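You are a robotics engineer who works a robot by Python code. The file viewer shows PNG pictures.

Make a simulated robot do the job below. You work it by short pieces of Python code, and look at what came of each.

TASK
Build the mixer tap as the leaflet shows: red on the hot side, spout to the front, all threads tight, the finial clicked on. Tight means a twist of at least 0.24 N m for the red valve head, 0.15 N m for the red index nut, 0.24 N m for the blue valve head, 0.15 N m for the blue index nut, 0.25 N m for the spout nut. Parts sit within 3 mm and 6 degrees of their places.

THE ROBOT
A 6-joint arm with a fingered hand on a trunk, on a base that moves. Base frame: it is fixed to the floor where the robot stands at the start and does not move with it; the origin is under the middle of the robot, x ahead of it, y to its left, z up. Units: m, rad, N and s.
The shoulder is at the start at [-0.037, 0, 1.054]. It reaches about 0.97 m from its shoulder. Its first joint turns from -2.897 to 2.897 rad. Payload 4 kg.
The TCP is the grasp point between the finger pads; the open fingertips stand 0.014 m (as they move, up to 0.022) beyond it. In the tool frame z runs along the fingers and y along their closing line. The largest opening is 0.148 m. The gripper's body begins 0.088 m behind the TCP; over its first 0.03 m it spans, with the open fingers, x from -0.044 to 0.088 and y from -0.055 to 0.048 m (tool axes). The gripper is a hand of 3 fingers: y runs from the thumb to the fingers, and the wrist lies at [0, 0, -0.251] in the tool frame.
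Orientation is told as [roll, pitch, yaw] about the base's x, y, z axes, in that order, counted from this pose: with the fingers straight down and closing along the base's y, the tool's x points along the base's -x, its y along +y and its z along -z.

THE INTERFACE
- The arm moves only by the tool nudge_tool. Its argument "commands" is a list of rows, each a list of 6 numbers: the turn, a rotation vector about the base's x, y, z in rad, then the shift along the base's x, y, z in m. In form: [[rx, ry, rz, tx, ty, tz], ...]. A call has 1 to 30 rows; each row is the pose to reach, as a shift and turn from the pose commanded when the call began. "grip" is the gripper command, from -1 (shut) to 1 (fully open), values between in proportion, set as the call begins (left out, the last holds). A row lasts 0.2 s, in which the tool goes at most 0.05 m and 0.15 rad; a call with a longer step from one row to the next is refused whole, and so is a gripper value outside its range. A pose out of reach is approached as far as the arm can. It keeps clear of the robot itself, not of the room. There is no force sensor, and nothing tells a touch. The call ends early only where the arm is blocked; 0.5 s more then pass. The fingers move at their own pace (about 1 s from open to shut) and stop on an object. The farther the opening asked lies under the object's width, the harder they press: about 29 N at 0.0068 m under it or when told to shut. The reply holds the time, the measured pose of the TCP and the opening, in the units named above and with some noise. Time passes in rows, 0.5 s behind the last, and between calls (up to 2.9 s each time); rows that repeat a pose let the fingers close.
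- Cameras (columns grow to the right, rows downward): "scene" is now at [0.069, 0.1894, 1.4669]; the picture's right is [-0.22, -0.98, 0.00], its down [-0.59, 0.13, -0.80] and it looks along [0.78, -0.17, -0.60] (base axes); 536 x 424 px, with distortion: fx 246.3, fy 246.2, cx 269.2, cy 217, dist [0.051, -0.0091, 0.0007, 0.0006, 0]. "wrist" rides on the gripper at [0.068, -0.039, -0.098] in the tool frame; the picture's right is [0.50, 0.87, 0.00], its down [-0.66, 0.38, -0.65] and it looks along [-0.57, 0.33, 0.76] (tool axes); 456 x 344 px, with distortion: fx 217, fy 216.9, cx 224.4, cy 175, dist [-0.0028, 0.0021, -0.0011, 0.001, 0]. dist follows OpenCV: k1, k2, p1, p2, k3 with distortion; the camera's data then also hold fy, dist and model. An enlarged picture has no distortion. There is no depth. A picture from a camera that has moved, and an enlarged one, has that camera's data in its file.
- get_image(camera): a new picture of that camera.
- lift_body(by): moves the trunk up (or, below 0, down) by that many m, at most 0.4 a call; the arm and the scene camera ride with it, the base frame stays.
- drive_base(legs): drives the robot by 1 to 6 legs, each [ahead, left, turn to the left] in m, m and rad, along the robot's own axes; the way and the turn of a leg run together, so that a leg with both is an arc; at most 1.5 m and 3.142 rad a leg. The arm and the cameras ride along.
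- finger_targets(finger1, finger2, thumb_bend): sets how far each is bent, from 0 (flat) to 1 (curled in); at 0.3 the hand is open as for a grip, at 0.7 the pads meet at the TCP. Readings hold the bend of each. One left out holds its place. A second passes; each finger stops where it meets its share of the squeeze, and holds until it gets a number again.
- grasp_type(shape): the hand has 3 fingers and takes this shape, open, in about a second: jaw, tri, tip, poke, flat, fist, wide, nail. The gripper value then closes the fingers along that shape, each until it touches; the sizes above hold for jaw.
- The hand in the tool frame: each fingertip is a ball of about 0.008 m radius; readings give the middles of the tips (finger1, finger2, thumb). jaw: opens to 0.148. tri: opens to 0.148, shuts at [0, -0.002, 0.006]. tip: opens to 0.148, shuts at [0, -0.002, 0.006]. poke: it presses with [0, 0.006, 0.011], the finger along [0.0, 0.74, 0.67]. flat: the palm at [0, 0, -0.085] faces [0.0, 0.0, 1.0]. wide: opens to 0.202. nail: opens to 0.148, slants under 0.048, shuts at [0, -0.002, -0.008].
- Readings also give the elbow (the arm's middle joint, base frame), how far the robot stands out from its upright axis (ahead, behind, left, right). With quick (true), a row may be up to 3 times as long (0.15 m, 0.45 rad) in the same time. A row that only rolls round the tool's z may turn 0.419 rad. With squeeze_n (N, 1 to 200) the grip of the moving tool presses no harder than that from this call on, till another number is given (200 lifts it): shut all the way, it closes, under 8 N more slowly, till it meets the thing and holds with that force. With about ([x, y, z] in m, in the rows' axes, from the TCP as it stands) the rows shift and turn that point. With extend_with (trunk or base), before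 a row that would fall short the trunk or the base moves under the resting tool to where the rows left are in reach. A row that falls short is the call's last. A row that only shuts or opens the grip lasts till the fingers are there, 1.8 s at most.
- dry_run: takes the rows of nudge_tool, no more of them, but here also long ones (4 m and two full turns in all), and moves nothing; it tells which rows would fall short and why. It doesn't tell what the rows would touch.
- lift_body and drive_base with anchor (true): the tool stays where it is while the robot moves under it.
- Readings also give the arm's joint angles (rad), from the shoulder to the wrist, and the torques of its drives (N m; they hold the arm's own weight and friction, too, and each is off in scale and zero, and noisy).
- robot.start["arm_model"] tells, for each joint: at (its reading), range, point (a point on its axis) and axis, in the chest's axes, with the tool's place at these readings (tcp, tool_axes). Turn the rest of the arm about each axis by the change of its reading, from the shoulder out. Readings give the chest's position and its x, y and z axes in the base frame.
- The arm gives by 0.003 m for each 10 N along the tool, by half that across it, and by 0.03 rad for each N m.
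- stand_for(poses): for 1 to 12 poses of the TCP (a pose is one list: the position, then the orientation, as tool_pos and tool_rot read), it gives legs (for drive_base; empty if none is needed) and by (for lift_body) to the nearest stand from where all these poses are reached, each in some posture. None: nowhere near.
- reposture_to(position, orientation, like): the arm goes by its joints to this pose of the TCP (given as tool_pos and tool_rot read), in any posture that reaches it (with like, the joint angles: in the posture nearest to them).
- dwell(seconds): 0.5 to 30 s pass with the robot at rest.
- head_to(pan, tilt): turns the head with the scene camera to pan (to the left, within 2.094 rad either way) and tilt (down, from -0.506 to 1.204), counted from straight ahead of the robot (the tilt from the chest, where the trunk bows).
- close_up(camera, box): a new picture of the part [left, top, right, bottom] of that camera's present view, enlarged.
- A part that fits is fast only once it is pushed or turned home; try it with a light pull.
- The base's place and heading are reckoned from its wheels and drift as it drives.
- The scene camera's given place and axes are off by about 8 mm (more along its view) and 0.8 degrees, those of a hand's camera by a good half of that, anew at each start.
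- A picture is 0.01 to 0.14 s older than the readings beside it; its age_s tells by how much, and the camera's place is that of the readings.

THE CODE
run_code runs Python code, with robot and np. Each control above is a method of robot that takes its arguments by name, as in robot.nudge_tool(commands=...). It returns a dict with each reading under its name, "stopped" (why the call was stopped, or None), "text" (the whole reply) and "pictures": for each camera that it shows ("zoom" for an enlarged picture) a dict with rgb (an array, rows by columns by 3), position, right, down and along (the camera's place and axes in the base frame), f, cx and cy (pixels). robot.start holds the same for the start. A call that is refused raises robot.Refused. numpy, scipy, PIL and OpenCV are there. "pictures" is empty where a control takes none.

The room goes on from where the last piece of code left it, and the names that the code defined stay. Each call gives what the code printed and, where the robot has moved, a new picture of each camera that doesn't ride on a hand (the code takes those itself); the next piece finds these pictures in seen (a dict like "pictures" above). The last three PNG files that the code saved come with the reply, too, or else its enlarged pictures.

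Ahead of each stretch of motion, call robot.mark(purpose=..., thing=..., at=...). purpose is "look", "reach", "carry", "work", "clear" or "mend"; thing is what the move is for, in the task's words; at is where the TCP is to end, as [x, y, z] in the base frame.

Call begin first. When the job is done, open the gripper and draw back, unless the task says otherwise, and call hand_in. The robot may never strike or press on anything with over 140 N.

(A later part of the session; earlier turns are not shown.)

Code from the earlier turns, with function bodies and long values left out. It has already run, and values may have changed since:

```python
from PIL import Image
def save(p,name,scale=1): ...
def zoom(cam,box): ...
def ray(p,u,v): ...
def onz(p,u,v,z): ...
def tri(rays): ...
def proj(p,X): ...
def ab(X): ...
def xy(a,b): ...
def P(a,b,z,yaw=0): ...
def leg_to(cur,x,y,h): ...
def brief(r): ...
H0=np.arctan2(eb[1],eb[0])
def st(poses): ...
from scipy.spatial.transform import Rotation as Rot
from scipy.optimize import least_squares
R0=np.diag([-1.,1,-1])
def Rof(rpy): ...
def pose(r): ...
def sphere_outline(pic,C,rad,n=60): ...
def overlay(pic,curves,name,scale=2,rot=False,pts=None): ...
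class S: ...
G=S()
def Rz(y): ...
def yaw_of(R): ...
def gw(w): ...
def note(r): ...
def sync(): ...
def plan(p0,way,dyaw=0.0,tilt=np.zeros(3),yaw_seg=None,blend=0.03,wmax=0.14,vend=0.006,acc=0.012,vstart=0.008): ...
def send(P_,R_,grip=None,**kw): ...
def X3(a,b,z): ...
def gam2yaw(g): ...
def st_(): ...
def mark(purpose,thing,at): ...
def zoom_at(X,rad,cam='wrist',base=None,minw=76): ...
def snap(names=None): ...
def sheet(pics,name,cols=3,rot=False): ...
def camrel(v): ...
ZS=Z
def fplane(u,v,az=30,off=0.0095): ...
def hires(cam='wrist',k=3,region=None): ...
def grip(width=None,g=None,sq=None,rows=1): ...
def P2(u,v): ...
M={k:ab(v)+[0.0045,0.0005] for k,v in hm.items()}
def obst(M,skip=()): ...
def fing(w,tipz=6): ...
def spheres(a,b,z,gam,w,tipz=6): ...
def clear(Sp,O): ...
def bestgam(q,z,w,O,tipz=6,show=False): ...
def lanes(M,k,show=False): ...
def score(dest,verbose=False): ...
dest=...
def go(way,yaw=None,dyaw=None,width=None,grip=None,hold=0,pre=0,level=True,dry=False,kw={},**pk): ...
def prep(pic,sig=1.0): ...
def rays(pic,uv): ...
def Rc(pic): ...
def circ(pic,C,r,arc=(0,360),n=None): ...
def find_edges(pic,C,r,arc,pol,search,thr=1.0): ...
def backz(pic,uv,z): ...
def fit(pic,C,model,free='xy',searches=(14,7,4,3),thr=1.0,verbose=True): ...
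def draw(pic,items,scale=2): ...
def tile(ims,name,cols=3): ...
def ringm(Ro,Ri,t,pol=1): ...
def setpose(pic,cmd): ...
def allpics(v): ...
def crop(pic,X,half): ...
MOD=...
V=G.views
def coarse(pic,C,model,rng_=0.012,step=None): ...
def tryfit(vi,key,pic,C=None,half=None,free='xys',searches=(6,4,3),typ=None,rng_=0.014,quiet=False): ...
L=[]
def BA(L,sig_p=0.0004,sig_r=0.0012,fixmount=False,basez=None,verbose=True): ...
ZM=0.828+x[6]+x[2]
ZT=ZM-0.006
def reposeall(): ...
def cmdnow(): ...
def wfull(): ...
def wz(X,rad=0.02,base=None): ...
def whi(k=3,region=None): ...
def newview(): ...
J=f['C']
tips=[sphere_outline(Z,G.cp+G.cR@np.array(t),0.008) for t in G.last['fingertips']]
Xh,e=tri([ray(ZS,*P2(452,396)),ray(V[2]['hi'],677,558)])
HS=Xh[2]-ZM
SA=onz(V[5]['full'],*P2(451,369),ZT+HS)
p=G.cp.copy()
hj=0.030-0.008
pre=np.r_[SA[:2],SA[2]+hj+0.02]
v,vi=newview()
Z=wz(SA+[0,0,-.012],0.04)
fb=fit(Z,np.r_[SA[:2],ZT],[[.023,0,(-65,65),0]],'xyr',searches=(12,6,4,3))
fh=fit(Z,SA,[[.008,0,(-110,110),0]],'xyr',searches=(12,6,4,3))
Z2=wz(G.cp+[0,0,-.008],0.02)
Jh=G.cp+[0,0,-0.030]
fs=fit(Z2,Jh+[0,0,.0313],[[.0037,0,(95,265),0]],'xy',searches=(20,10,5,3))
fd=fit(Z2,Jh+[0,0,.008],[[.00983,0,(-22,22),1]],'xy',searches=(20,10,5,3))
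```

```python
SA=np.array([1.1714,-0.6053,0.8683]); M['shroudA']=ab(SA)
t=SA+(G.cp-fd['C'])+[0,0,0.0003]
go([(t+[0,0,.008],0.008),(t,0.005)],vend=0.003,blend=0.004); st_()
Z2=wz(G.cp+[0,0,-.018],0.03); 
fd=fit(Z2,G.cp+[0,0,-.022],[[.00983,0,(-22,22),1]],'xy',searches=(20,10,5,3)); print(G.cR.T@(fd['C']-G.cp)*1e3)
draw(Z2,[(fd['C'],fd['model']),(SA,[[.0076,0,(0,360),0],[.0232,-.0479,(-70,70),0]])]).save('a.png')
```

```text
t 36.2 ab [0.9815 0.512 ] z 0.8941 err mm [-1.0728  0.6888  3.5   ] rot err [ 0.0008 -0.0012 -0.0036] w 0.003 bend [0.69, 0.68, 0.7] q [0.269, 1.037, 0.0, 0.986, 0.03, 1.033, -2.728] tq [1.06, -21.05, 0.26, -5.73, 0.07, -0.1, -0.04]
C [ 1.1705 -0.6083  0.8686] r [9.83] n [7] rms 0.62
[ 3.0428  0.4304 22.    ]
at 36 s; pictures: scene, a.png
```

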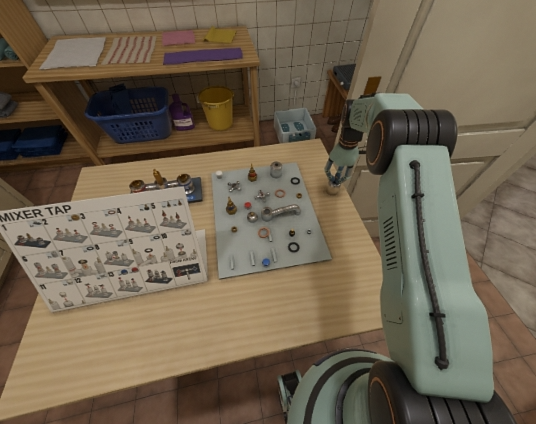

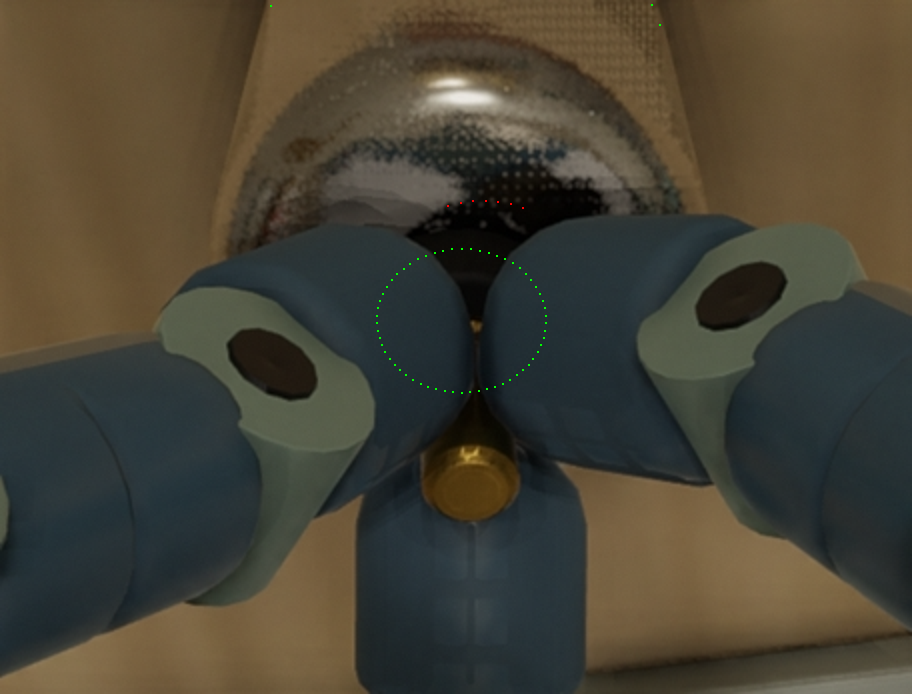

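```python
print(bestgam(M['jumpA'],ZM+.031,0.03,obst(M,skip=('jumpA','jumpB')),show=True))
M.pop('jumpB')
J=X3(*M['jumpA'],ZM); p=G.cp.copy()
mark('reach','jumper',J+[0,0,.031])
go([(np.r_[p[:2],0.935],0.02),(np.r_[J[:2],0.935],0.045),(J+[0,0,.031],0.02)],yaw=gam2yaw(-40),width=0.03,pre=2,yaw_seg=[1],blend=0.025,vstart=0.004); st_(); print(G.last['fingertips'])
v,vi=newview(); v['z']['jumpA']=Z=wz(J+[0,0,.015],0.03); f=tryfit(vi,'jumpA',Z,J,free='xy',rng_=0.004); L.append(f); print('offset mm',(f['C']-G.cp)*1e3)
tips=[sphere_outline(Z,G.cp+G.cR@np.array(t),0.008) for t in G.last['fingertips']]
overlay(Z,tips+[proj(Z,circ(Z,f['C']+[0,0,m[1]],m[0],m[2])[0]) for m in MOD['jump']],'b.png',1.5)
save(v['full'],'a.png',1.5)
save(zoom('scene',[300,160,370,215]),'c.png')
```

```text
[(-120, 16), (-115, 14), (-110, 13), (-105, 13), (-100, 13), (-95, 13), (-90, 14), (-85, 15), (-80, 16), (-75, 16), (-70, 16), (-65, 15), (-60, 14), (-55, 14), (-50, 13), (-45, 13), (-40, 13), (-35, 13), (-30, 13), (-25, 13), (-20, 14), (-15, 14), (-10, 15), (-5, 15)]
(np.float64(16.4), 'oringA', -75)
t 40.5 ab [0.7751 0.3409] z 0.8577 err mm [-0.1713  1.3854  0.3287] rot err [-0.0048 -0.0038 -0.002 ] w 0.0298 bend [0.62, 0.62, 0.63] q [-0.061, 0.679, 0.0, 1.915, -0.024, 0.459, -1.836] tq [0.02, -18.18, 0.5, -3.91, 0.04, -0.03, 0.0]
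[[0.0195, 0.0109, 0.0044], [-0.0208, 0.012, 0.0063], [-0.0001, -0.0233, 0.0056]]
9 jumpA [0.776  0.3402] z 0.8264 r0 9.83 [13, 13, 40] rms 0.24
offset mm [ -0.3903   0.2624 -31.    ]
at 40 s; pictures: scene, b.png, a.png, c.png
```

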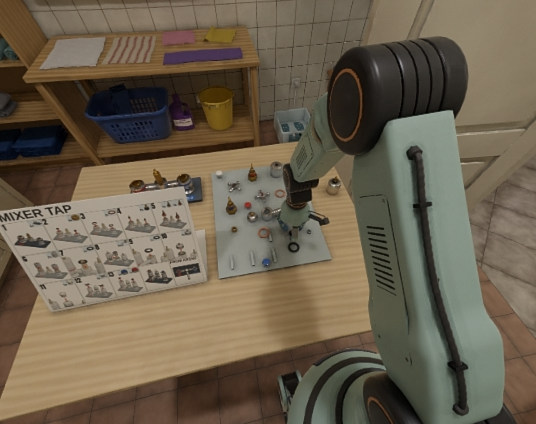

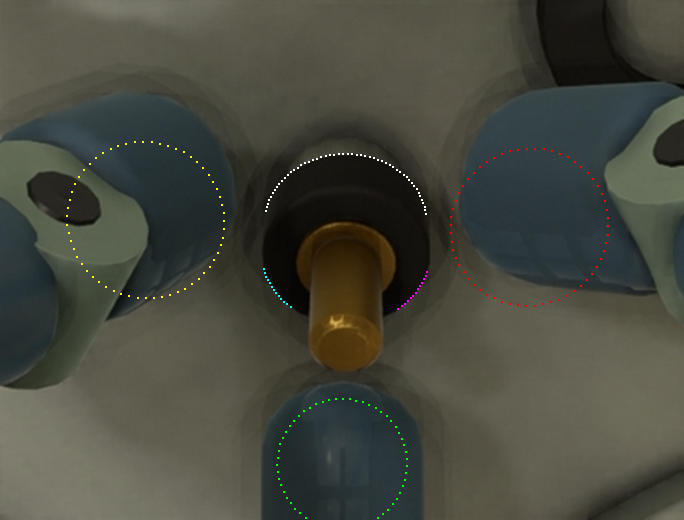

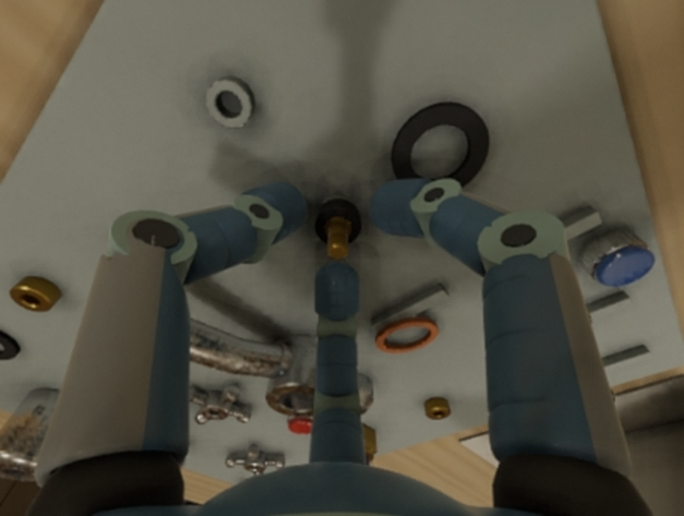

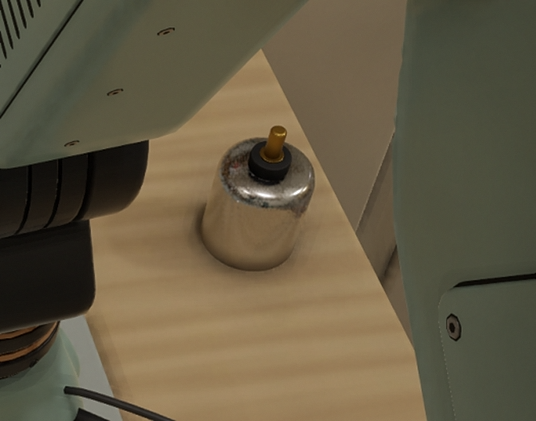

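```python
for k in ('seatA','seatB'):
    v['z'][k]=wz(X3(*M[k],ZM)); L.append(tryfit(vi,k,v['z'][k],rng_=0.005))
J=f['C']; CA=X3(*M['crossA'],ZM+.013)
mark('carry','jumper',CA+[0,0,.024])
send([J+[0,0,.032]],[G.cR],-1,squeeze_n=8); st_()
hj=0.032-0.008
print(bestgam(M['crossA'],ZM+.037,0.03,obst(M,skip=('jumpA','crossA')),show=True))
p=G.cp.copy(); pre=CA+[0,0,hj+0.028]
go([(p+[0,0,0.015],0.008),(np.r_[p[:2],0.935],0.03),(np.r_[pre[:2],0.935],0.045),(pre,0.015)],blend=0.03,vstart=0.004); st_(); print(G.last['fingertips'])
v,vi=newview(); Z=wz(CA+[0,0,.012],0.035); v['z']['crossA']=Z; save(Z,'a.png',2); save(v['full'],'b.png',1.5)
```

```text
9 seatA [0.5854 0.3957] z 0.8264 r0 10.08 [35, 42] rms 0.69
9 seatB [0.8431 0.4987] z 0.8264 r0 10.11 [43, 47] rms 0.67
t 41.1 ab [0.7751 0.3409] z 0.8579 err mm [ 0.2189  1.123  -0.4713] rot err [-0.0048 -0.0038 -0.002 ] w 0.0177 bend [0.65, 0.65, 0.66] q [-0.061, 0.679, 0.0, 1.915, -0.024, 0.459, -1.836] tq [0.35, -17.62, 0.49, -3.97, 0.01, 0.1, -0.03]
[(-120, 30), (-115, 28), (-110, 26), (-105, 24), (-100, 23), (-95, 23), (-90, 22), (-85, 23), (-80, 23), (-75, 24), (-70, 25), (-65, 27), (-60, 28), (-55, 28), (-50, 28), (-45, 27), (-40, 25), (-35, 25), (-30, 24), (-25, 25), (-20, 25), (-15, 27), (-10, 28), (-5, 31)]
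(np.float64(30.7), 'spouthub', -5)
t 44.1 ab [0.7073 0.5244] z 0.8911 err mm [-0.3911  0.9833 -0.2713] rot err [-0.0048 -0.0038 -0.002 ] w 0.0041 bend [0.68, 0.68, 0.7] q [-0.148, 1.019, 0.0, 1.021, -0.021, 1.014, -1.759] tq [-0.6, -22.73, 0.38, -6.78, -0.03, -0.04, 0.07]
[[0.0103, 0.006, 0.0056], [-0.0104, 0.0062, 0.0067], [0.0, -0.0067, 0.0049]]
at 44 s; pictures: scene, a.png, b.png
```

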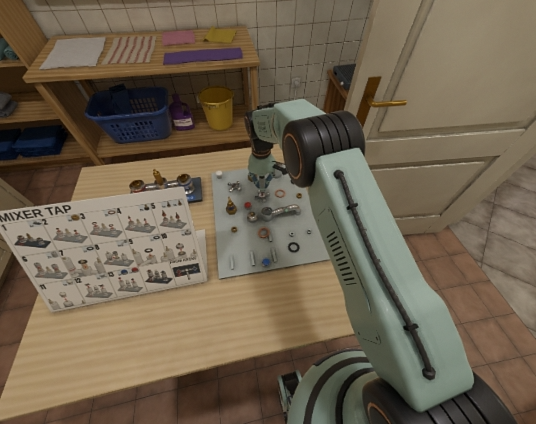

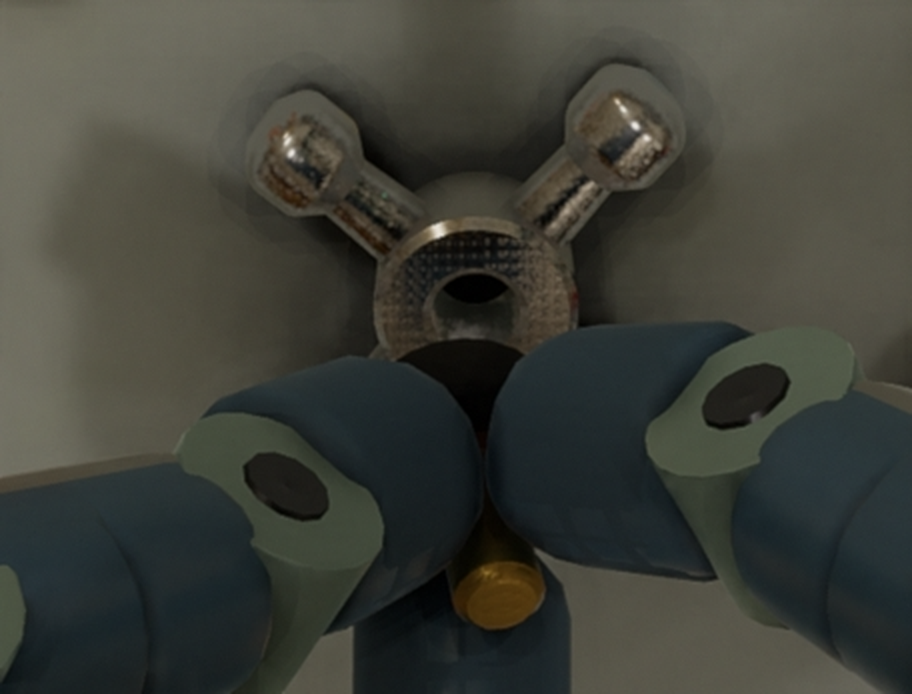

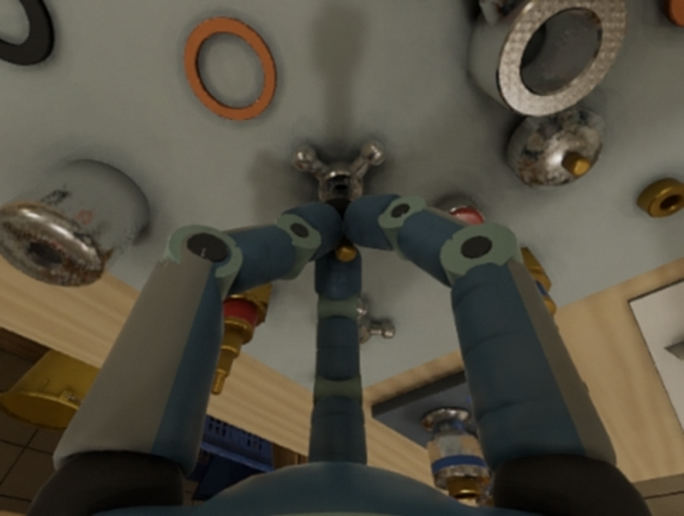

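```python
for k in ('washB',):
    v['z'][k]=wz(X3(*M[k],ZM),0.028); L.append(tryfit(vi,k,v['z'][k],rng_=0.005))
Z=wz(CA+[0,0,.002],0.02)
fb=fit(Z,np.r_[CA[:2],ZM],[[.011,0,(-22,22),0]],'xy',searches=(16,8,4,3))
ft=fit(Z,CA,[[.011,0,(-105,105),0]],'xyr',searches=(16,8,4,3))
fh=fit(Z,ft['C'],[[.005,0,(-110,110),0]],'xyr',searches=(8,4,3))
Z2=wz(G.cp+[0,0,-.008],0.02)
fs=fit(Z2,coarse(Z2,G.cp+[0,0,-.0007],[[.0037,0,(95,265),[-.5,.1,1]]],0.005),[[.0037,0,(95,265),0]],'xy',searches=(5,3))
fd=fit(Z2,G.cp+[0,0,-.024],[[.00983,0,(-30,30),1]],'xy',searches=(20,10,5,3))
print('stem',G.cR.T@(fs['C']-G.cp)*1e3,'disc',G.cR.T@(fd['C']-G.cp)*1e3)
tile([draw(Z,[(q['C'],q['model']) for q in(fb,ft,fh)],1.5),draw(Z2,[(fs['C'],fs['model']),(fd['C'],fd['model'])],1.5)],'a.png')
```

```text
10 washB [0.7751 0.5284] z 0.8264 r0 19.33 [53, 53, 43, 43] rms 0.26
C [ 1.0535 -0.3564  0.8264] r [11.0] n [14] rms 0.67
C [ 1.0521 -0.356   0.8394] r [np.float64(10.97)] n [34] rms 0.53
C [ 1.0521 -0.3555  0.8394] r [np.float64(4.41)] n [49] rms 0.59
C [ 1.0508 -0.3549  0.8907] r [3.7] n [46] rms 0.51
C [ 1.0528 -0.3571  0.8674] r [9.83] n [20] rms 0.19
stem [-0.1198  3.8553  0.7   ] disc [ 0.1983  0.9362 24.    ]
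at 44 s; pictures: a.png
```

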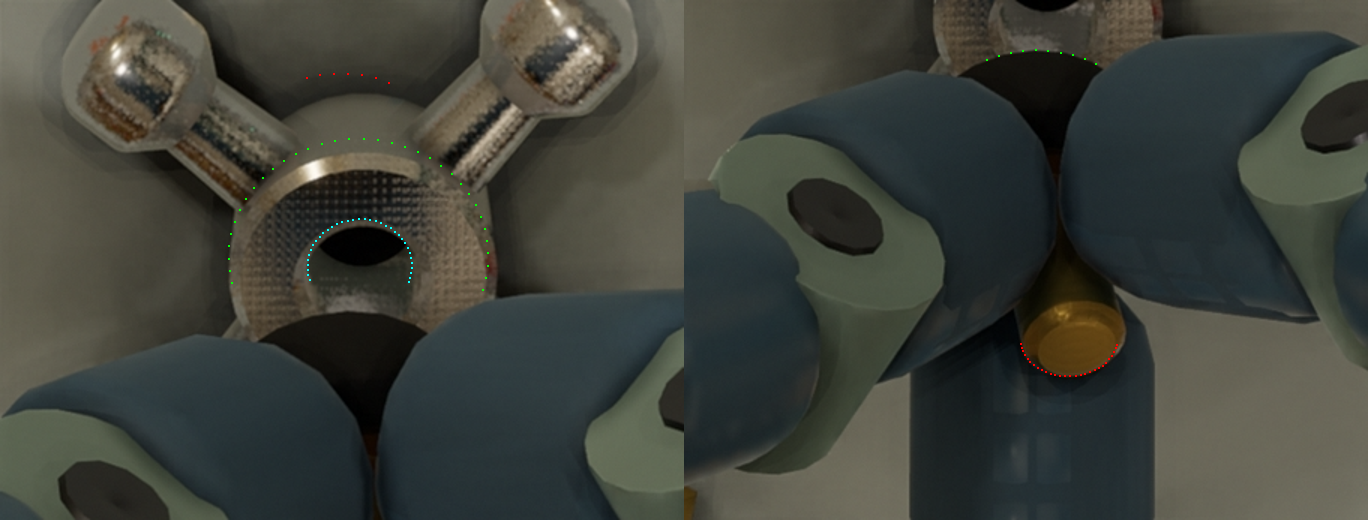

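```python
def Ps(s): return lambda u,v:((u+.5)/s-.5,(v+.5)/s-.5)
def mfit(pic,s,pts,z,r=None,c0=None):
    Q=backz(pic,np.array([Ps(s)(*p) for p in pts]),z)[:,:2]
    c=Q.mean(0) if c0 is None else np.array(c0[:2])
    sol=least_squares(lambda x:np.linalg.norm(Q-x[:2],axis=1)-(r if r else x[2]),np.r_[c,0.01],x_scale=1e-3)
    return np.r_[sol.x[:2],z],(r or sol.x[2]),np.abs(sol.fun).max()
for h in (.009,.010,.011,.012):
    print(h,mfit(Z,1.5,[(231,272),(497,272),(358,152),(270,190),(455,188)],ZM+h,c0=CA),mfit(Z,1.5,[(293,272),(432,272),(362,216)],ZM+h+.001,c0=CA)[:2])
print(mfit(Z,1.5,[(355,93),(300,106),(420,110)],ZM,r=.011,c0=CA))
```

```text
0.009 (array([ 1.0524, -0.3523,  0.8354]), np.float64(0.011581849134462611), np.float64(0.00014395388067011024)) (array([ 1.0525, -0.3527,  0.8364]), np.float64(0.0060746239701949915))
0.01 (array([ 1.0523, -0.3528,  0.8364]), np.float64(0.011506544566629482), np.float64(0.0001430178923488984)) (array([ 1.0524, -0.3532,  0.8374]), np.float64(0.006034868858421947))
0.011 (array([ 1.0522, -0.3534,  0.8374]), np.float64(0.011431239995905243), np.float64(0.00014208190464848336)) (array([ 1.0523, -0.3537,  0.8384]), np.float64(0.005995113464262207))
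0.012 (array([ 1.0521, -0.3539,  0.8384]), np.float64(0.011355935418732201), np.float64(0.00014114591815672824)) (array([ 1.0522, -0.3542,  0.8394]), np.float64(0.005955357239598335))
(array([ 1.0526, -0.3544,  0.8264]), 0.011, np.float64(1.5779348760444623e-05))
at 44 s; pictures: none, as the robot has not moved
```

```python
CA=np.array([1.0523,-0.3541,ZM+.013]); M['crossA']=ab(CA)
t=np.r_[G.cp[:2]+CA[:2]-[1.0532,-0.3575],CA[2]+0.024+0.0015]
go([(t+[0,0,.010],0.008),(t,0.005)],vend=0.003,blend=0.004); st_()
Z2=wz(G.cp+[0,0,-.018],0.03); 
draw(Z2,[(CA,[[.0114,0,(0,360),0],[.0114,-.013,(-70,70),0]])]).save('a.png')
```

```text
t 45.5 ab [0.7031 0.5248] z 0.8653 err mm [-1.0911  1.4833  0.4287] rot err [-0.0048 -0.0038 -0.002 ] w 0.0041 bend [0.68, 0.68, 0.7] q [-0.154, 1.063, 0.0, 1.009, -0.023, 0.983, -1.754] tq [-0.46, -22.94, 0.2, -5.68, 0.03, -0.02, 0.04]
at 46 s; pictures: scene, a.png
```

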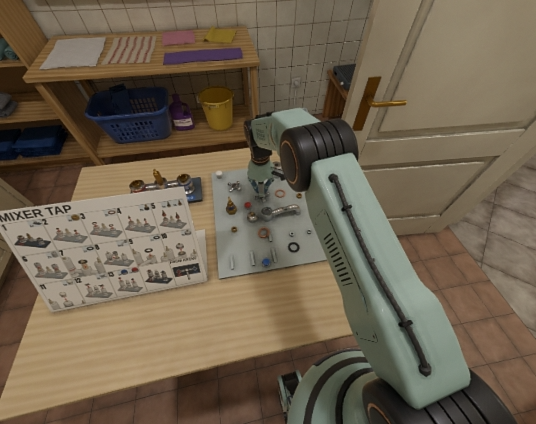

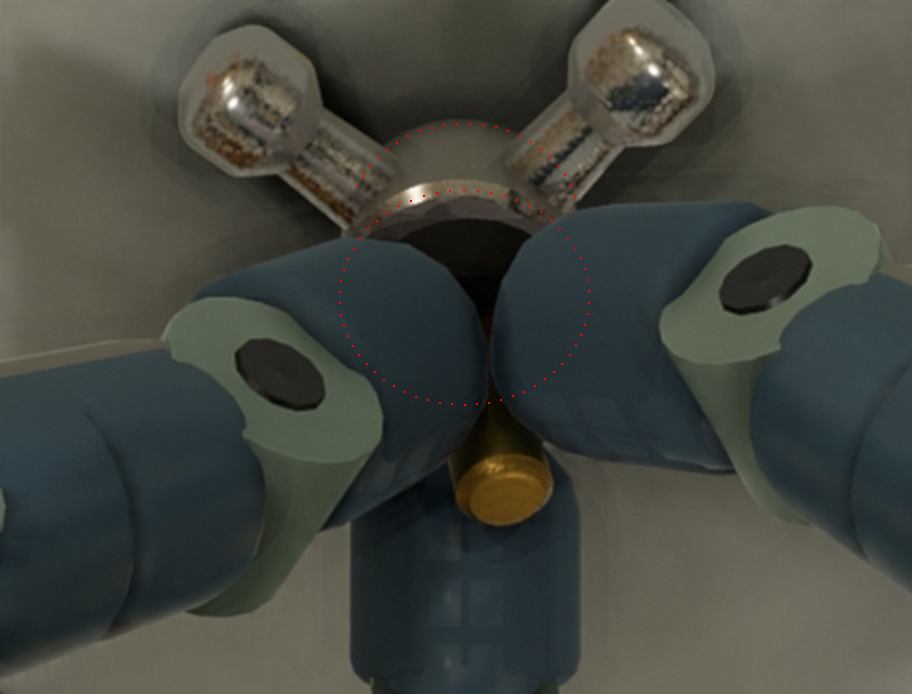

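```python
def yaw2gam(y): return np.degrees(y+np.radians(210)+np.pi/2-H0)
G.extra=[]   # extra obstacles (name,a,b,r,ztop)
def OB(skip=()): return obst(M,skip)+[o for o in G.extra if o[0] not in skip]
G.extra=[('jumpA',*M['crossA'],.01,ZM+.02),('jumpA',*M['crossA'],.004,ZM+.037),('jumpB',*M['shroudA'],.01,ZT+.055),('jumpB',*M['shroudA'],.004,ZT+.072)]
G.extra+=[('leaflet',a,b,0.004,0.83+(b-.23)/.145*.26) for a in np.arange(0.06,0.485,0.02) for b in np.arange(0.23,0.38,0.015)]+[('leaflet',0.48,b,0.004,0.83+(b-.23)/.145*.26) for b in np.arange(0.23,0.38,0.005)]
M.pop('jumpA')
def mkpath(way,yaw=None,dyaw=None,hold=0,pre=0,level=True,**pk):
    y0=yaw_of(G.cR)
    if dyaw is None: dyaw=0.0 if yaw is None else (yaw-y0+np.pi)%(2*np.pi)-np.pi
    tilt=Rot.from_matrix(Rz(y0)@R0@G.cR.T).as_rotvec() if level else np.zeros(3)
    D=plan(G.cp,way,dyaw,tilt,**pk)
    P_=[G.cp]*pre+[d[:3] for d in D]; R_=[G.cR]*pre+[Rz(dyaw*d[3])@Rot.from_rotvec(tilt*d[3]).as_matrix()@G.cR for d in D]
    return P_+[P_[-1]]*hold,R_+[R_[-1]]*hold
def pathclear(P_,R_,w,O,held=None):
    best=(9,None,None); Pp=[G.cp]+list(P_); Rr=[G.cR]+list(R_)
    for i in range(len(P_)):
        g0,g1=yaw2gam(yaw_of(Rr[i])),yaw2gam(yaw_of(Rr[i+1])); g1=g0+(g1-g0+180)%360-180
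        for t in (0.33,0.66,1):
            p=Pp[i]*(1-t)+Pp[i+1]*t; a,b=ab(p); Sp=spheres(a,b,p[2],g0*(1-t)+g1*t,w,tipz=8)
            if held: Sp=np.r_[Sp,[[a+held[0]*np.cos(u),b+held[0]*np.sin(u),p[2]-held[1]+.002,.002] for u in np.linspace(0,6.28,16)]]
            c=clear(Sp,O)
            if c[0]<best[0]: best=(c[0],c[1],i)
    return best
def go(way,width=None,grip=None,dry=False,kw={},skip=(),held=None,minc=0.002,cw=None,**pk):
    P_,R_=mkpath(way,**pk)
    w=cw or width or G.last['width']
    c=pathclear(P_,R_,w,OB(skip),held)
    idx=np.unique(np.linspace(0,len(P_)-1,30).astype(int))
    t=robot.dry_run(commands=[[*map(float,Rot.from_matrix(R_[i]@G.cR.T).as_rotvec()),*map(float,P_[i]-G.cp)] for i in idx])['text'].split('\n')[0]
    print('rows',len(P_),'clear %.1f mm'%(c[0]*1e3),c[1:],'' if t.startswith('every') else t)
    if dry: return
    if c[0]<minc or not t.startswith('every'): raise RuntimeError('path refused by my own check')
    if width is not None: grip=gw(width)
    return send(P_,R_,grip,**kw)
Q=X3(*M['seatA'],ZM); p=G.cp.copy()
print(bestgam(M['seatA'],ZM+.015,0.034,OB(('seatA',)),show=True))
print(bestgam((0.806,0.481),ZM+.015,0.034,OB(('seatA',)),show=True))
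```

```text
[(-120, 18), (-115, 18), (-110, 14), (-105, 11), (-100, 8), (-95, 7), (-90, 6), (-85, 7), (-80, 9), (-75, 11), (-70, 15), (-65, 14), (-60, 11), (-55, 8), (-50, 6), (-45, 4), (-40, 3), (-35, 2), (-30, 3), (-25, 4), (-20, 6), (-15, 8), (-10, 11), (-5, 14)]
(np.float64(17.8), 'bluehead', -115)
[(-120, -4), (-115, 1), (-110, 6), (-105, 10), (-100, 13), (-95, 10), (-90, 7), (-85, 3), (-80, 0), (-75, -4), (-70, -7), (-65, -9), (-60, -12), (-55, -13), (-50, -15), (-45, -15), (-40, -17), (-35, -17), (-30, -17), (-25, -17), (-20, -16), (-15, -16), (-10, -13), (-5, -9)]
(np.float64(12.5), 'washB', -100)
at 46 s; pictures: none, as the robot has not moved
```

```python
Wc=G.cp+[0,0,0.251]
Z=zoom_at(Wc-[0,0,.08],0.13,cam='scene',minw=89)
overlay(Z,[sphere_outline(Z,Wc,0.05),sphere_outline(Z,Wc,0.075),sphere_outline(Z,Wc-[0,0,.13],0.06)],'a.png',1.5)
```

```text
at 46 s; pictures: a.png
```

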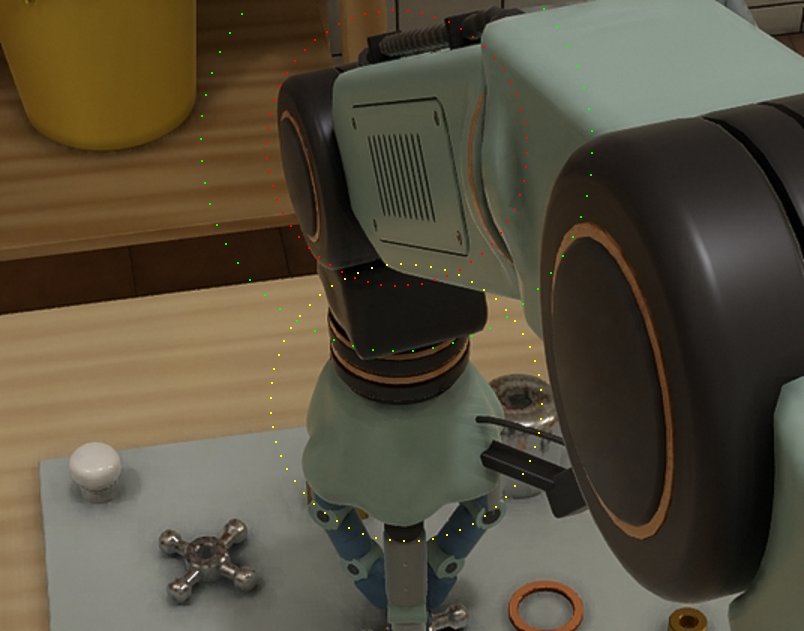

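```python
_sph=spheres
def spheres(a,b,z,gam,w,tipz=6):
    return np.r_[_sph(a,b,z,gam,w,tipz),[[a,b,z+.135,.05],[a,b,z+.19,.05],[a,b,z+.251,.052]]]
mark('reach','seat',Q+[0,0,.016])
go([(np.r_[p[:2],0.93],0.02),(np.r_[Q[:2],0.93],0.045),(Q+[0,0,.0195],0.02)],yaw=gam2yaw(-70),width=0.032,pre=2,yaw_seg=[1],blend=0.025,vstart=0.004,skip=('seatA','jumpA','crossA')); st_(); print(G.last['fingertips'])
v,vi=newview(); v['z']['seatA']=Z=wz(Q+[0,0,.005],0.03); f=tryfit(vi,'seatA',Z,Q,free='xy',rng_=0.004); L.append(f); print('offset mm',(f['C']-G.cp)*1e3)
tips=[sphere_outline(Z,G.cp+G.cR@np.array(t),0.008) for t in G.last['fingertips']]
overlay(Z,tips+[proj(Z,circ(Z,f['C']+[0,0,m[1]],m[0],m[2])[0]) for m in MOD['seat']],'b.png',1.5)
save(v['full'],'a.png',1.5); Zpre=Z
```

```text
rows 14 clear 9.7 mm ('bluehead', 8) 
t 49.4 ab [0.5852 0.3977] z 0.846 err mm [0.603  1.9552 0.1287] rot err [-0.0006 -0.0013  0.0016] w 0.0319 bend [0.61, 0.61, 0.61] q [-0.389, 0.876, 0.0, 1.508, -0.056, 0.677, -0.969] tq [-0.84, -20.33, 0.05, -5.1, 0.03, 0.1, 0.03]
[[0.0216, 0.0129, 0.0059], [-0.0214, 0.012, 0.0064], [0.0, -0.0232, 0.006]]
11 seatA [0.5862 0.3943] z 0.8264 r0 9.70 [44, 31] rms 0.72
offset mm [ -1.8972  -0.5262 -19.5   ]
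at 49 s; pictures: scene, b.png, a.png
```

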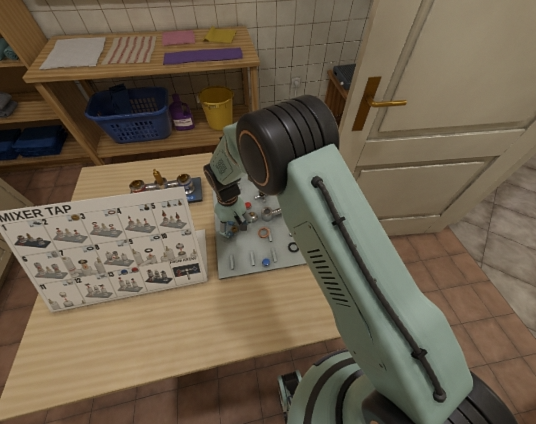

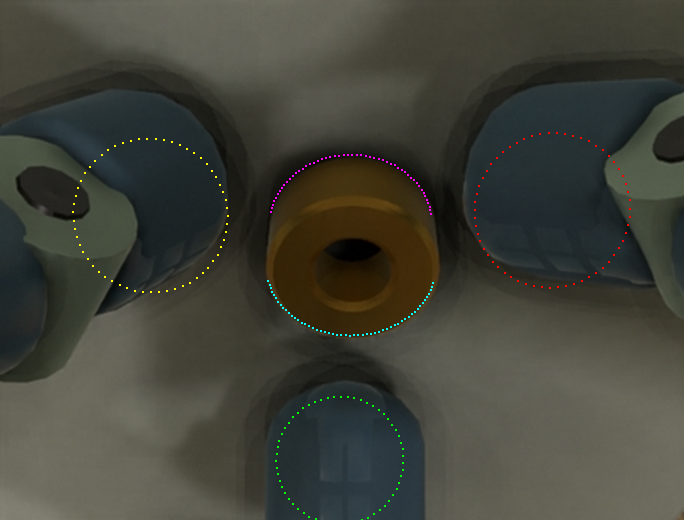

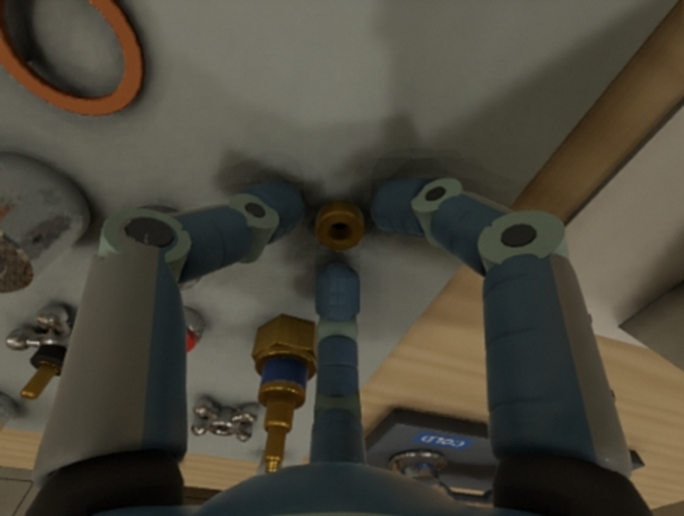

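```python
f=fit(Z,f['C'],MOD['seat'],'xyr',searches=(5,3)); 
def knuckles():
    Z=zoom('wrist',[140,110,310,240]); return setpose(Z,cmdnow())
K0=knuckles(); cp0=G.cp.copy()
go([(np.r_[f['C'][:2]*0.7+0.3*G.cp[:2],ZM+0.0145],0.003)],vend=0.002,vstart=0.003,skip=('seatA',)); st_(); print(G.last['fingertips'])
K1=knuckles(); Z=wz(Q+[0,0,.005],0.03)
f2=fit(Z,f['C'],f['model'],'xyz',searches=(10,5,3)); print('apparent shift',(f2['C']-f['C'])*1e3)
f3=fit(Z,f['C'],f['model'],'xy',searches=(10,5,3)); print('apparent shift xy',(f3['C']-f['C'])*1e3)
a=np.asarray(K0['rgb']).astype(np.uint8); b=np.asarray(K1['rgb']).astype(np.uint8)
Image.fromarray(np.stack([a[...,1],b[...,1],b[...,1]],-1)).point(lambda q:min(255,q*2)).resize((912,694)).save('a.png')
```

```text
C [ 0.882  -0.3099  0.8264] r [np.float64(9.24), np.float64(10.48)] n [53, 43] rms 0.34
rows 2 clear 15.5 mm ('bluehead', 1) 
t 50.0 ab [0.584 0.397] z 0.8443 err mm [0.5781 2.5875 3.4287] rot err [-0.001  -0.0035  0.0026] w 0.0325 bend [0.62, 0.61, 0.61] q [-0.391, 0.88, 0.0, 1.511, -0.058, 0.667, -0.967] tq [-0.9, -17.36, 0.28, -3.04, 0.1, 0.45, 0.0]
[[0.0216, 0.0129, 0.0059], [-0.0214, 0.012, 0.0064], [0.0, -0.0232, 0.006]]
C [ 0.8816 -0.3105  0.8238] r [np.float64(9.24), np.float64(10.48)] n [53, 47] rms 0.32
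apparent shift [-0.4089 -0.6212 -2.587 ]
C [ 0.8801 -0.312   0.8264] r [np.float64(9.24), np.float64(10.48)] n [53, 8] rms 0.49
apparent shift xy [-1.8169 -2.1693  0.    ]
at 50 s; pictures: scene, a.png
```

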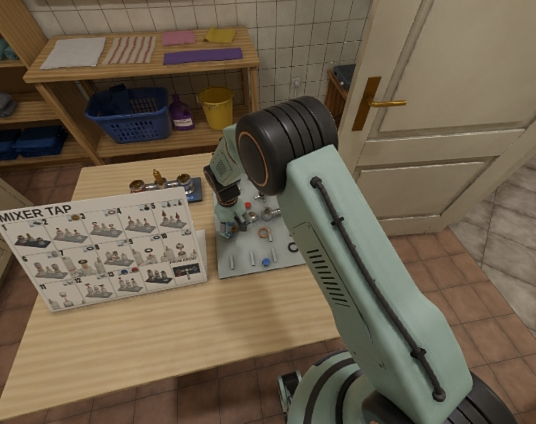

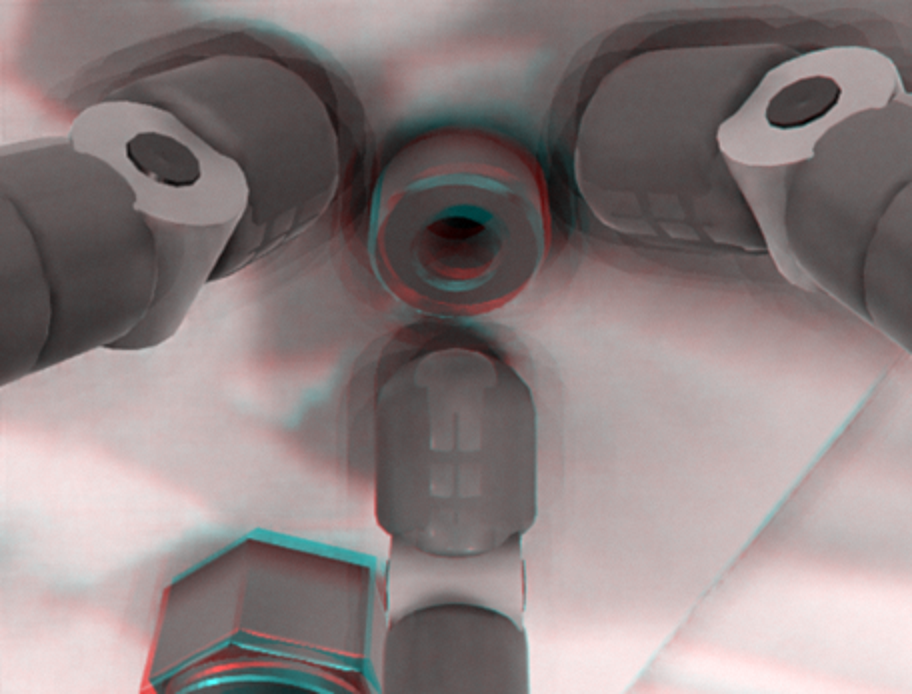

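```python
dz=0.0032; G.mt=G.mt+[0,0,-dz]; ZM+=dz; ZT=ZM-0.006; reposeall()
for f_ in L: f_['C'][2]=ZM
G.extra=[(o[0],o[1],o[2],o[3],o[4]+dz) for o in G.extra]
SA[2]+=dz; CA[2]+=dz
dest['seatA']=(0.806,0.481); dest['bluenut']=(0.865,0.457)
D=X3(*dest['seatA'],ZM+0.014)
mark('carry','seat',D)
send([np.r_[G.cp[:2],ZM+0.0137]],[G.cR]); 
grip(g=-1,sq=10); st_(); print(G.last['fingertips'])
Z=wz(G.cp-[0,0,.008],0.03); save(Z,'a.png',1.5)
```

```text
t 51.6 ab [0.5856 0.3944] z 0.8436 err mm [-1.0219 -0.0125  0.3287] rot err [-0.001  -0.0003  0.0016] w 0.0171 bend [0.66, 0.66, 0.66] q [-0.389, 0.878, 0.0, 1.515, -0.058, 0.667, -0.967] tq [-0.28, -20.03, 0.13, -4.99, -0.03, 0.1, 0.0]
[[0.0148, 0.0079, 0.0049], [-0.014, 0.008, 0.0051], [-0.0001, -0.0149, 0.0051]]
at 52 s; pictures: scene, a.png
```

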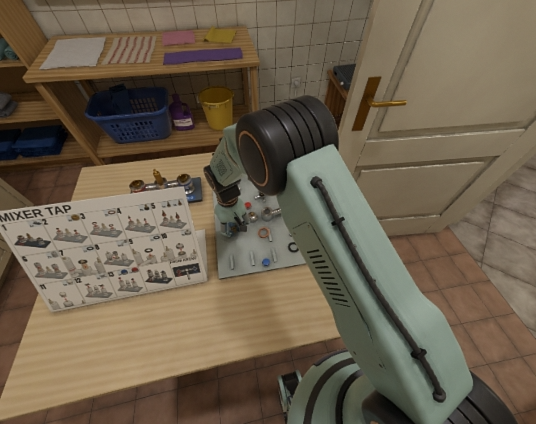

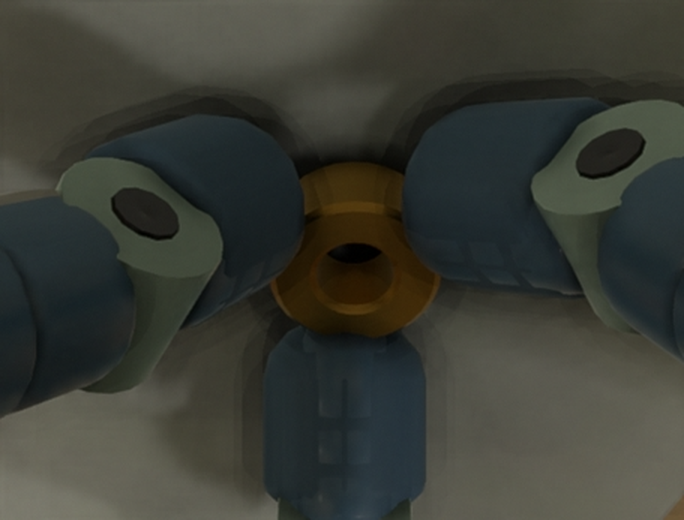

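```python
p=G.cp.copy(); D=X3(*dest['seatA'],ZM+0.0142)
go([(np.r_[p[:2],0.935],0.025),(np.r_[D[:2],0.935],0.045),(D,0.018)],yaw=gam2yaw(-100),yaw_seg=[1],blend=0.025,vstart=0.004,vend=0.003,skip=('seatA',),held=(.01,.014)); st_()
v,vi=newview(); Z=wz(G.cp-[0,0,.008],0.03); tile([draw(Z,[],1.5),draw(v['full'],[],1.5)],'a.png')
for k in ('seatB','washB','oringB'):
    v['z'][k]=wz(X3(*M[k],ZM),0.028,base=v['full'])
```

```text
rows 15 clear 14.0 mm ('washB', 14) 
t 55.1 ab [0.8053 0.481 ] z 0.8437 err mm [-0.712   0.896  -0.0713] rot err [-0.0011  0.0043  0.0012] w 0.0168 bend [0.66, 0.67, 0.66] q [0.003, 0.965, 0.0, 1.3, 0.002, 0.792, -0.881] tq [0.1, -21.82, 0.25, -6.11, 0.03, 0.1, -0.06]
at 55 s; pictures: scene, a.png
```

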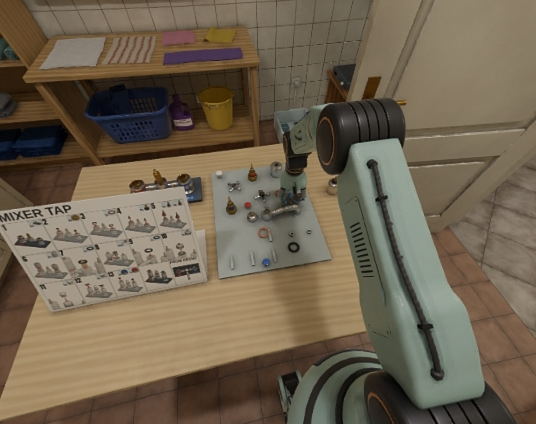

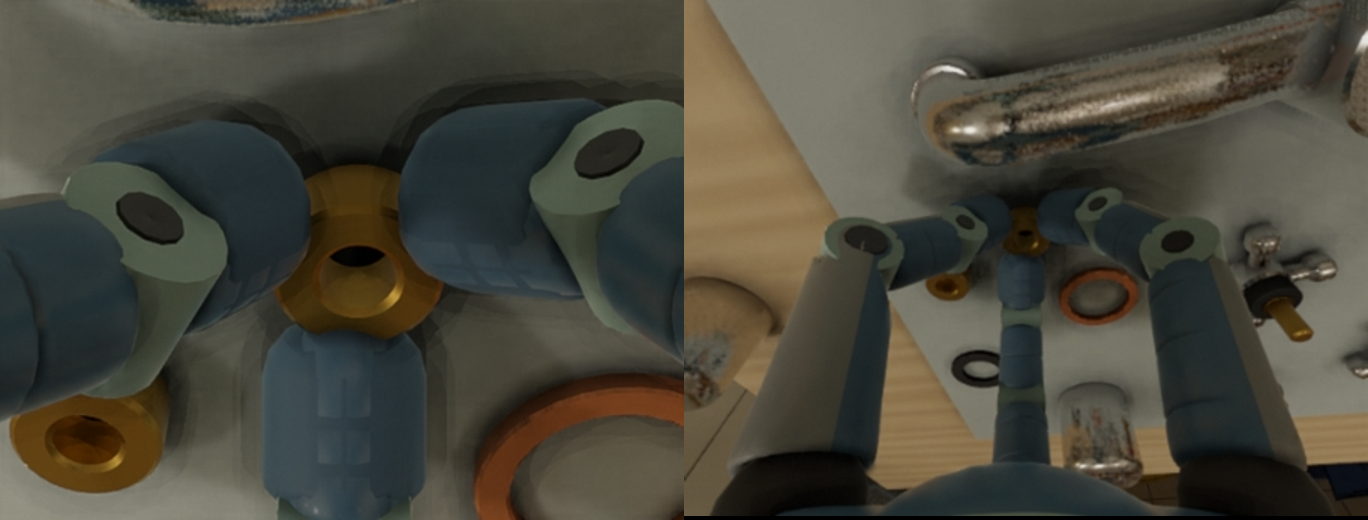

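```python
for k in ('seatB','washB'): L.append(tryfit(vi,k,v['z'][k],rng_=0.005))
M['seatA0']=M['seatA']; M['seatA']=np.array(dest['seatA'])
for f_ in L:
    if f_['key']=='seatA': f_['key']='seatA0'
MOD['bluenut']=[[.0113,.0155,(95,265),[1,0.3,-1]]]; MOD['rednut']=[[.0113,.0155,(95,265),[-1,.6,.6]]]
fb=tryfit(6,'bluenut',V[6]['z']['bluenut'],typ='bluenut',rng_=0.008,free='xyr'); M['bluenut']=ab(fb['C'])
Q=X3(*M['bluenut'],ZM); p=G.cp.copy()
mark('reach','blue index nut',Q+[0,0,.0165])
go([(np.r_[p[:2],0.925],0.02),(np.r_[Q[:2],0.925],0.045),(Q+[0,0,.036],0.02)],width=0.038,pre=2,blend=0.025,vstart=0.004,skip=('seatA','bluenut')); st_()
v,vi=newview(); v['z']['bluenut']=Z=wz(Q+[0,0,.008],0.03); f=tryfit(vi,'bluenut',Z,Q,typ='bluenut',free='xyr',rng_=0.005); print('offset mm',(f['C']-G.cp)*1e3)
tile([draw(Z,[(f['C'],f['model'])],1.5),draw(v['full'],[],1.5)],'a.png')
```

```text
12 seatB [0.8441 0.502 ] z 0.8296 r0 9.94 [53, 10] rms 0.54
12 washB [0.7757 0.5305] z 0.8296 r0 19.62 [53, 14, 41, 0] rms 0.42
6 bluenut [0.6735 0.2531] z 0.8296 r0 10.79 [56] rms 0.22
rows 16 clear 11.5 mm ('washB', 0) 
t 59.4 ab [0.6718 0.2514] z 0.8662 err mm [-2.4933  0.9237  0.6287] rot err [-0.0011  0.0043  0.0012] w 0.0382 bend [0.6, 0.6, 0.6] q [-0.325, 0.578, 0.0, 2.149, -0.077, 0.337, -0.482] tq [0.16, -15.93, -0.05, -2.74, 0.14, 0.01, -0.04]
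13 bluenut [0.6715 0.2523] z 0.8296 r0 11.17 [56] rms 0.14
offset mm [ -1.8639   1.6115 -36.    ]
at 59 s; pictures: scene, a.png
```

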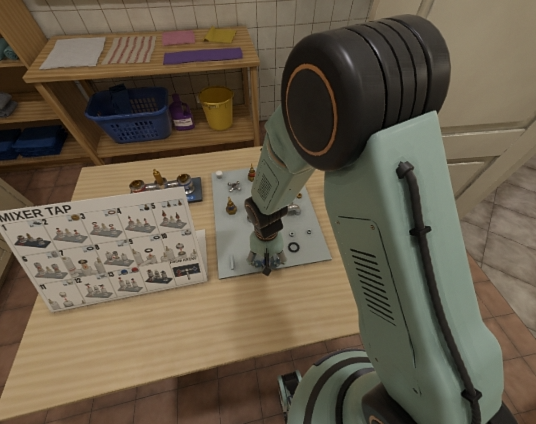

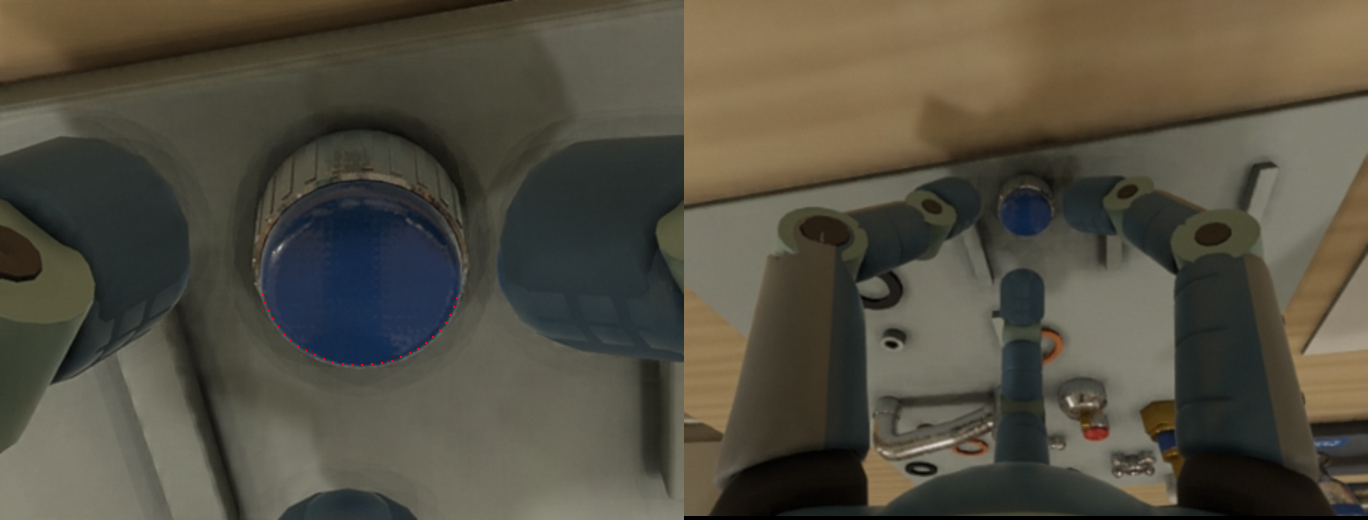

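```python
Q=f['C']; M['bluenut']=ab(Q)
go([(Q+[0,0,.028],0.008),(Q+[0,0,.0158],0.008)],vend=0.003,blend=0.005,skip=('bluenut',),minc=0.0)
D=X3(*dest['bluenut'],ZM+0.016); mark('carry','blue index nut',D)
grip(g=-1,sq=10); st_()
Z0_=wz(G.cp-[0,0,.008],0.03)
print(bestgam(dest['bluenut'],ZM+.016,0.038,OB(('bluenut',)),tipz=7,show=True))
save(Z0_,'a.png',1.5)
```

```text
rows 3 clear 4.6 mm ('r3a', 2) 
t 61.8 ab [0.6699 0.2512] z 0.8465 err mm [-1.7294  0.9122  1.1287] rot err [-0.0011  0.0043  0.0012] w 0.0177 bend [0.65, 0.64, 0.66] q [-0.328, 0.63, 0.0, 2.14, -0.089, 0.293, -0.464] tq [-0.24, -16.05, -0.05, -2.83, -0.03, 0.08, -0.03]
[(-120, 12), (-115, 7), (-110, 3), (-105, -2), (-100, -7), (-95, -11), (-90, -15), (-85, -18), (-80, -18), (-75, -14), (-70, -9), (-65, -4), (-60, -2), (-55, -2), (-50, 0), (-45, 2), (-40, 4), (-35, 7), (-30, 7), (-25, 6), (-20, 6), (-15, 7), (-10, 8), (-5, 10)]
(np.float64(12.3), 'spouthub', -120)
at 62 s; pictures: scene, a.png
```

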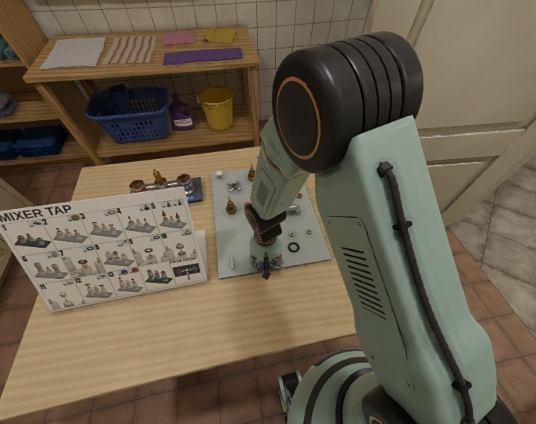

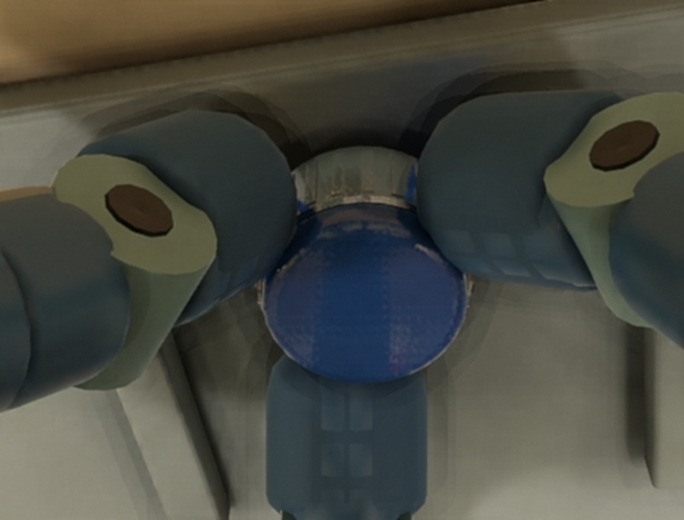

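```python
dest['bluenut']=(0.868,0.457); p=G.cp.copy(); D=X3(*dest['bluenut'],ZM+0.016)
go([(np.r_[p[:2],0.925],0.025),(np.r_[D[:2],0.925],0.045),(D,0.018)],yaw=gam2yaw(-121),yaw_seg=[1],blend=0.025,vstart=0.004,vend=0.003,skip=('bluenut',),held=(.013,.016),cw=0.036); st_()
v,vi=newview(); Z=wz(G.cp-[0,0,.008],0.03); tile([draw(Z,[],1.5),draw(v['full'],[],1.5)],'a.png')
M['bluenut']=np.array(dest['bluenut'])
print(bestgam(M['oringA'],ZM+.014,0.048,OB(('oringA',))+[('ped',.776,.340,.008,ZM+.008),('ped',.836,.340,.008,ZM+.008)],show=True))
print(bestgam(dest['oringA'],ZT+.014,0.048,OB(('oringA',)),show=True))
```

```text
rows 15 clear 5.2 mm ('r3a', 0) 
t 65.2 ab [0.8677 0.4567] z 0.847 err mm [-0.812   0.336   1.4287] rot err [-0.0025  0.0016  0.0038] w 0.0185 bend [0.65, 0.65, 0.66] q [0.105, 0.915, 0.0, 1.41, 0.01, 0.731, -0.625] tq [0.44, -21.94, -0.08, -5.12, 0.05, -0.03, -0.02]
[(-120, 4), (-115, 1), (-110, -1), (-105, -3), (-100, -4), (-95, -4), (-90, -3), (-85, -2), (-80, 0), (-75, 3), (-70, 6), (-65, 9), (-60, 12), (-55, 15), (-50, 18), (-45, 21), (-40, 22), (-35, 20), (-30, 19), (-25, 18), (-20, 16), (-15, 13), (-10, 10), (-5, 7)]
(np.float64(22.1), 'ped', -40)
[(-120, -11), (-115, -12), (-110, -11), (-105, -10), (-100, -7), (-95, -3), (-90, 1), (-85, 6), (-80, 10), (-75, 14), (-70, 18), (-65, 21), (-60, 16), (-55, 10), (-50, 5), (-45, 0), (-40, -5), (-35, -9), (-30, -13), (-25, -14), (-20, -15), (-15, -15), (-10, -14), (-5, -11)]
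(np.float64(20.7), 'shroudA', -65)
at 65 s; pictures: scene, a.png
```

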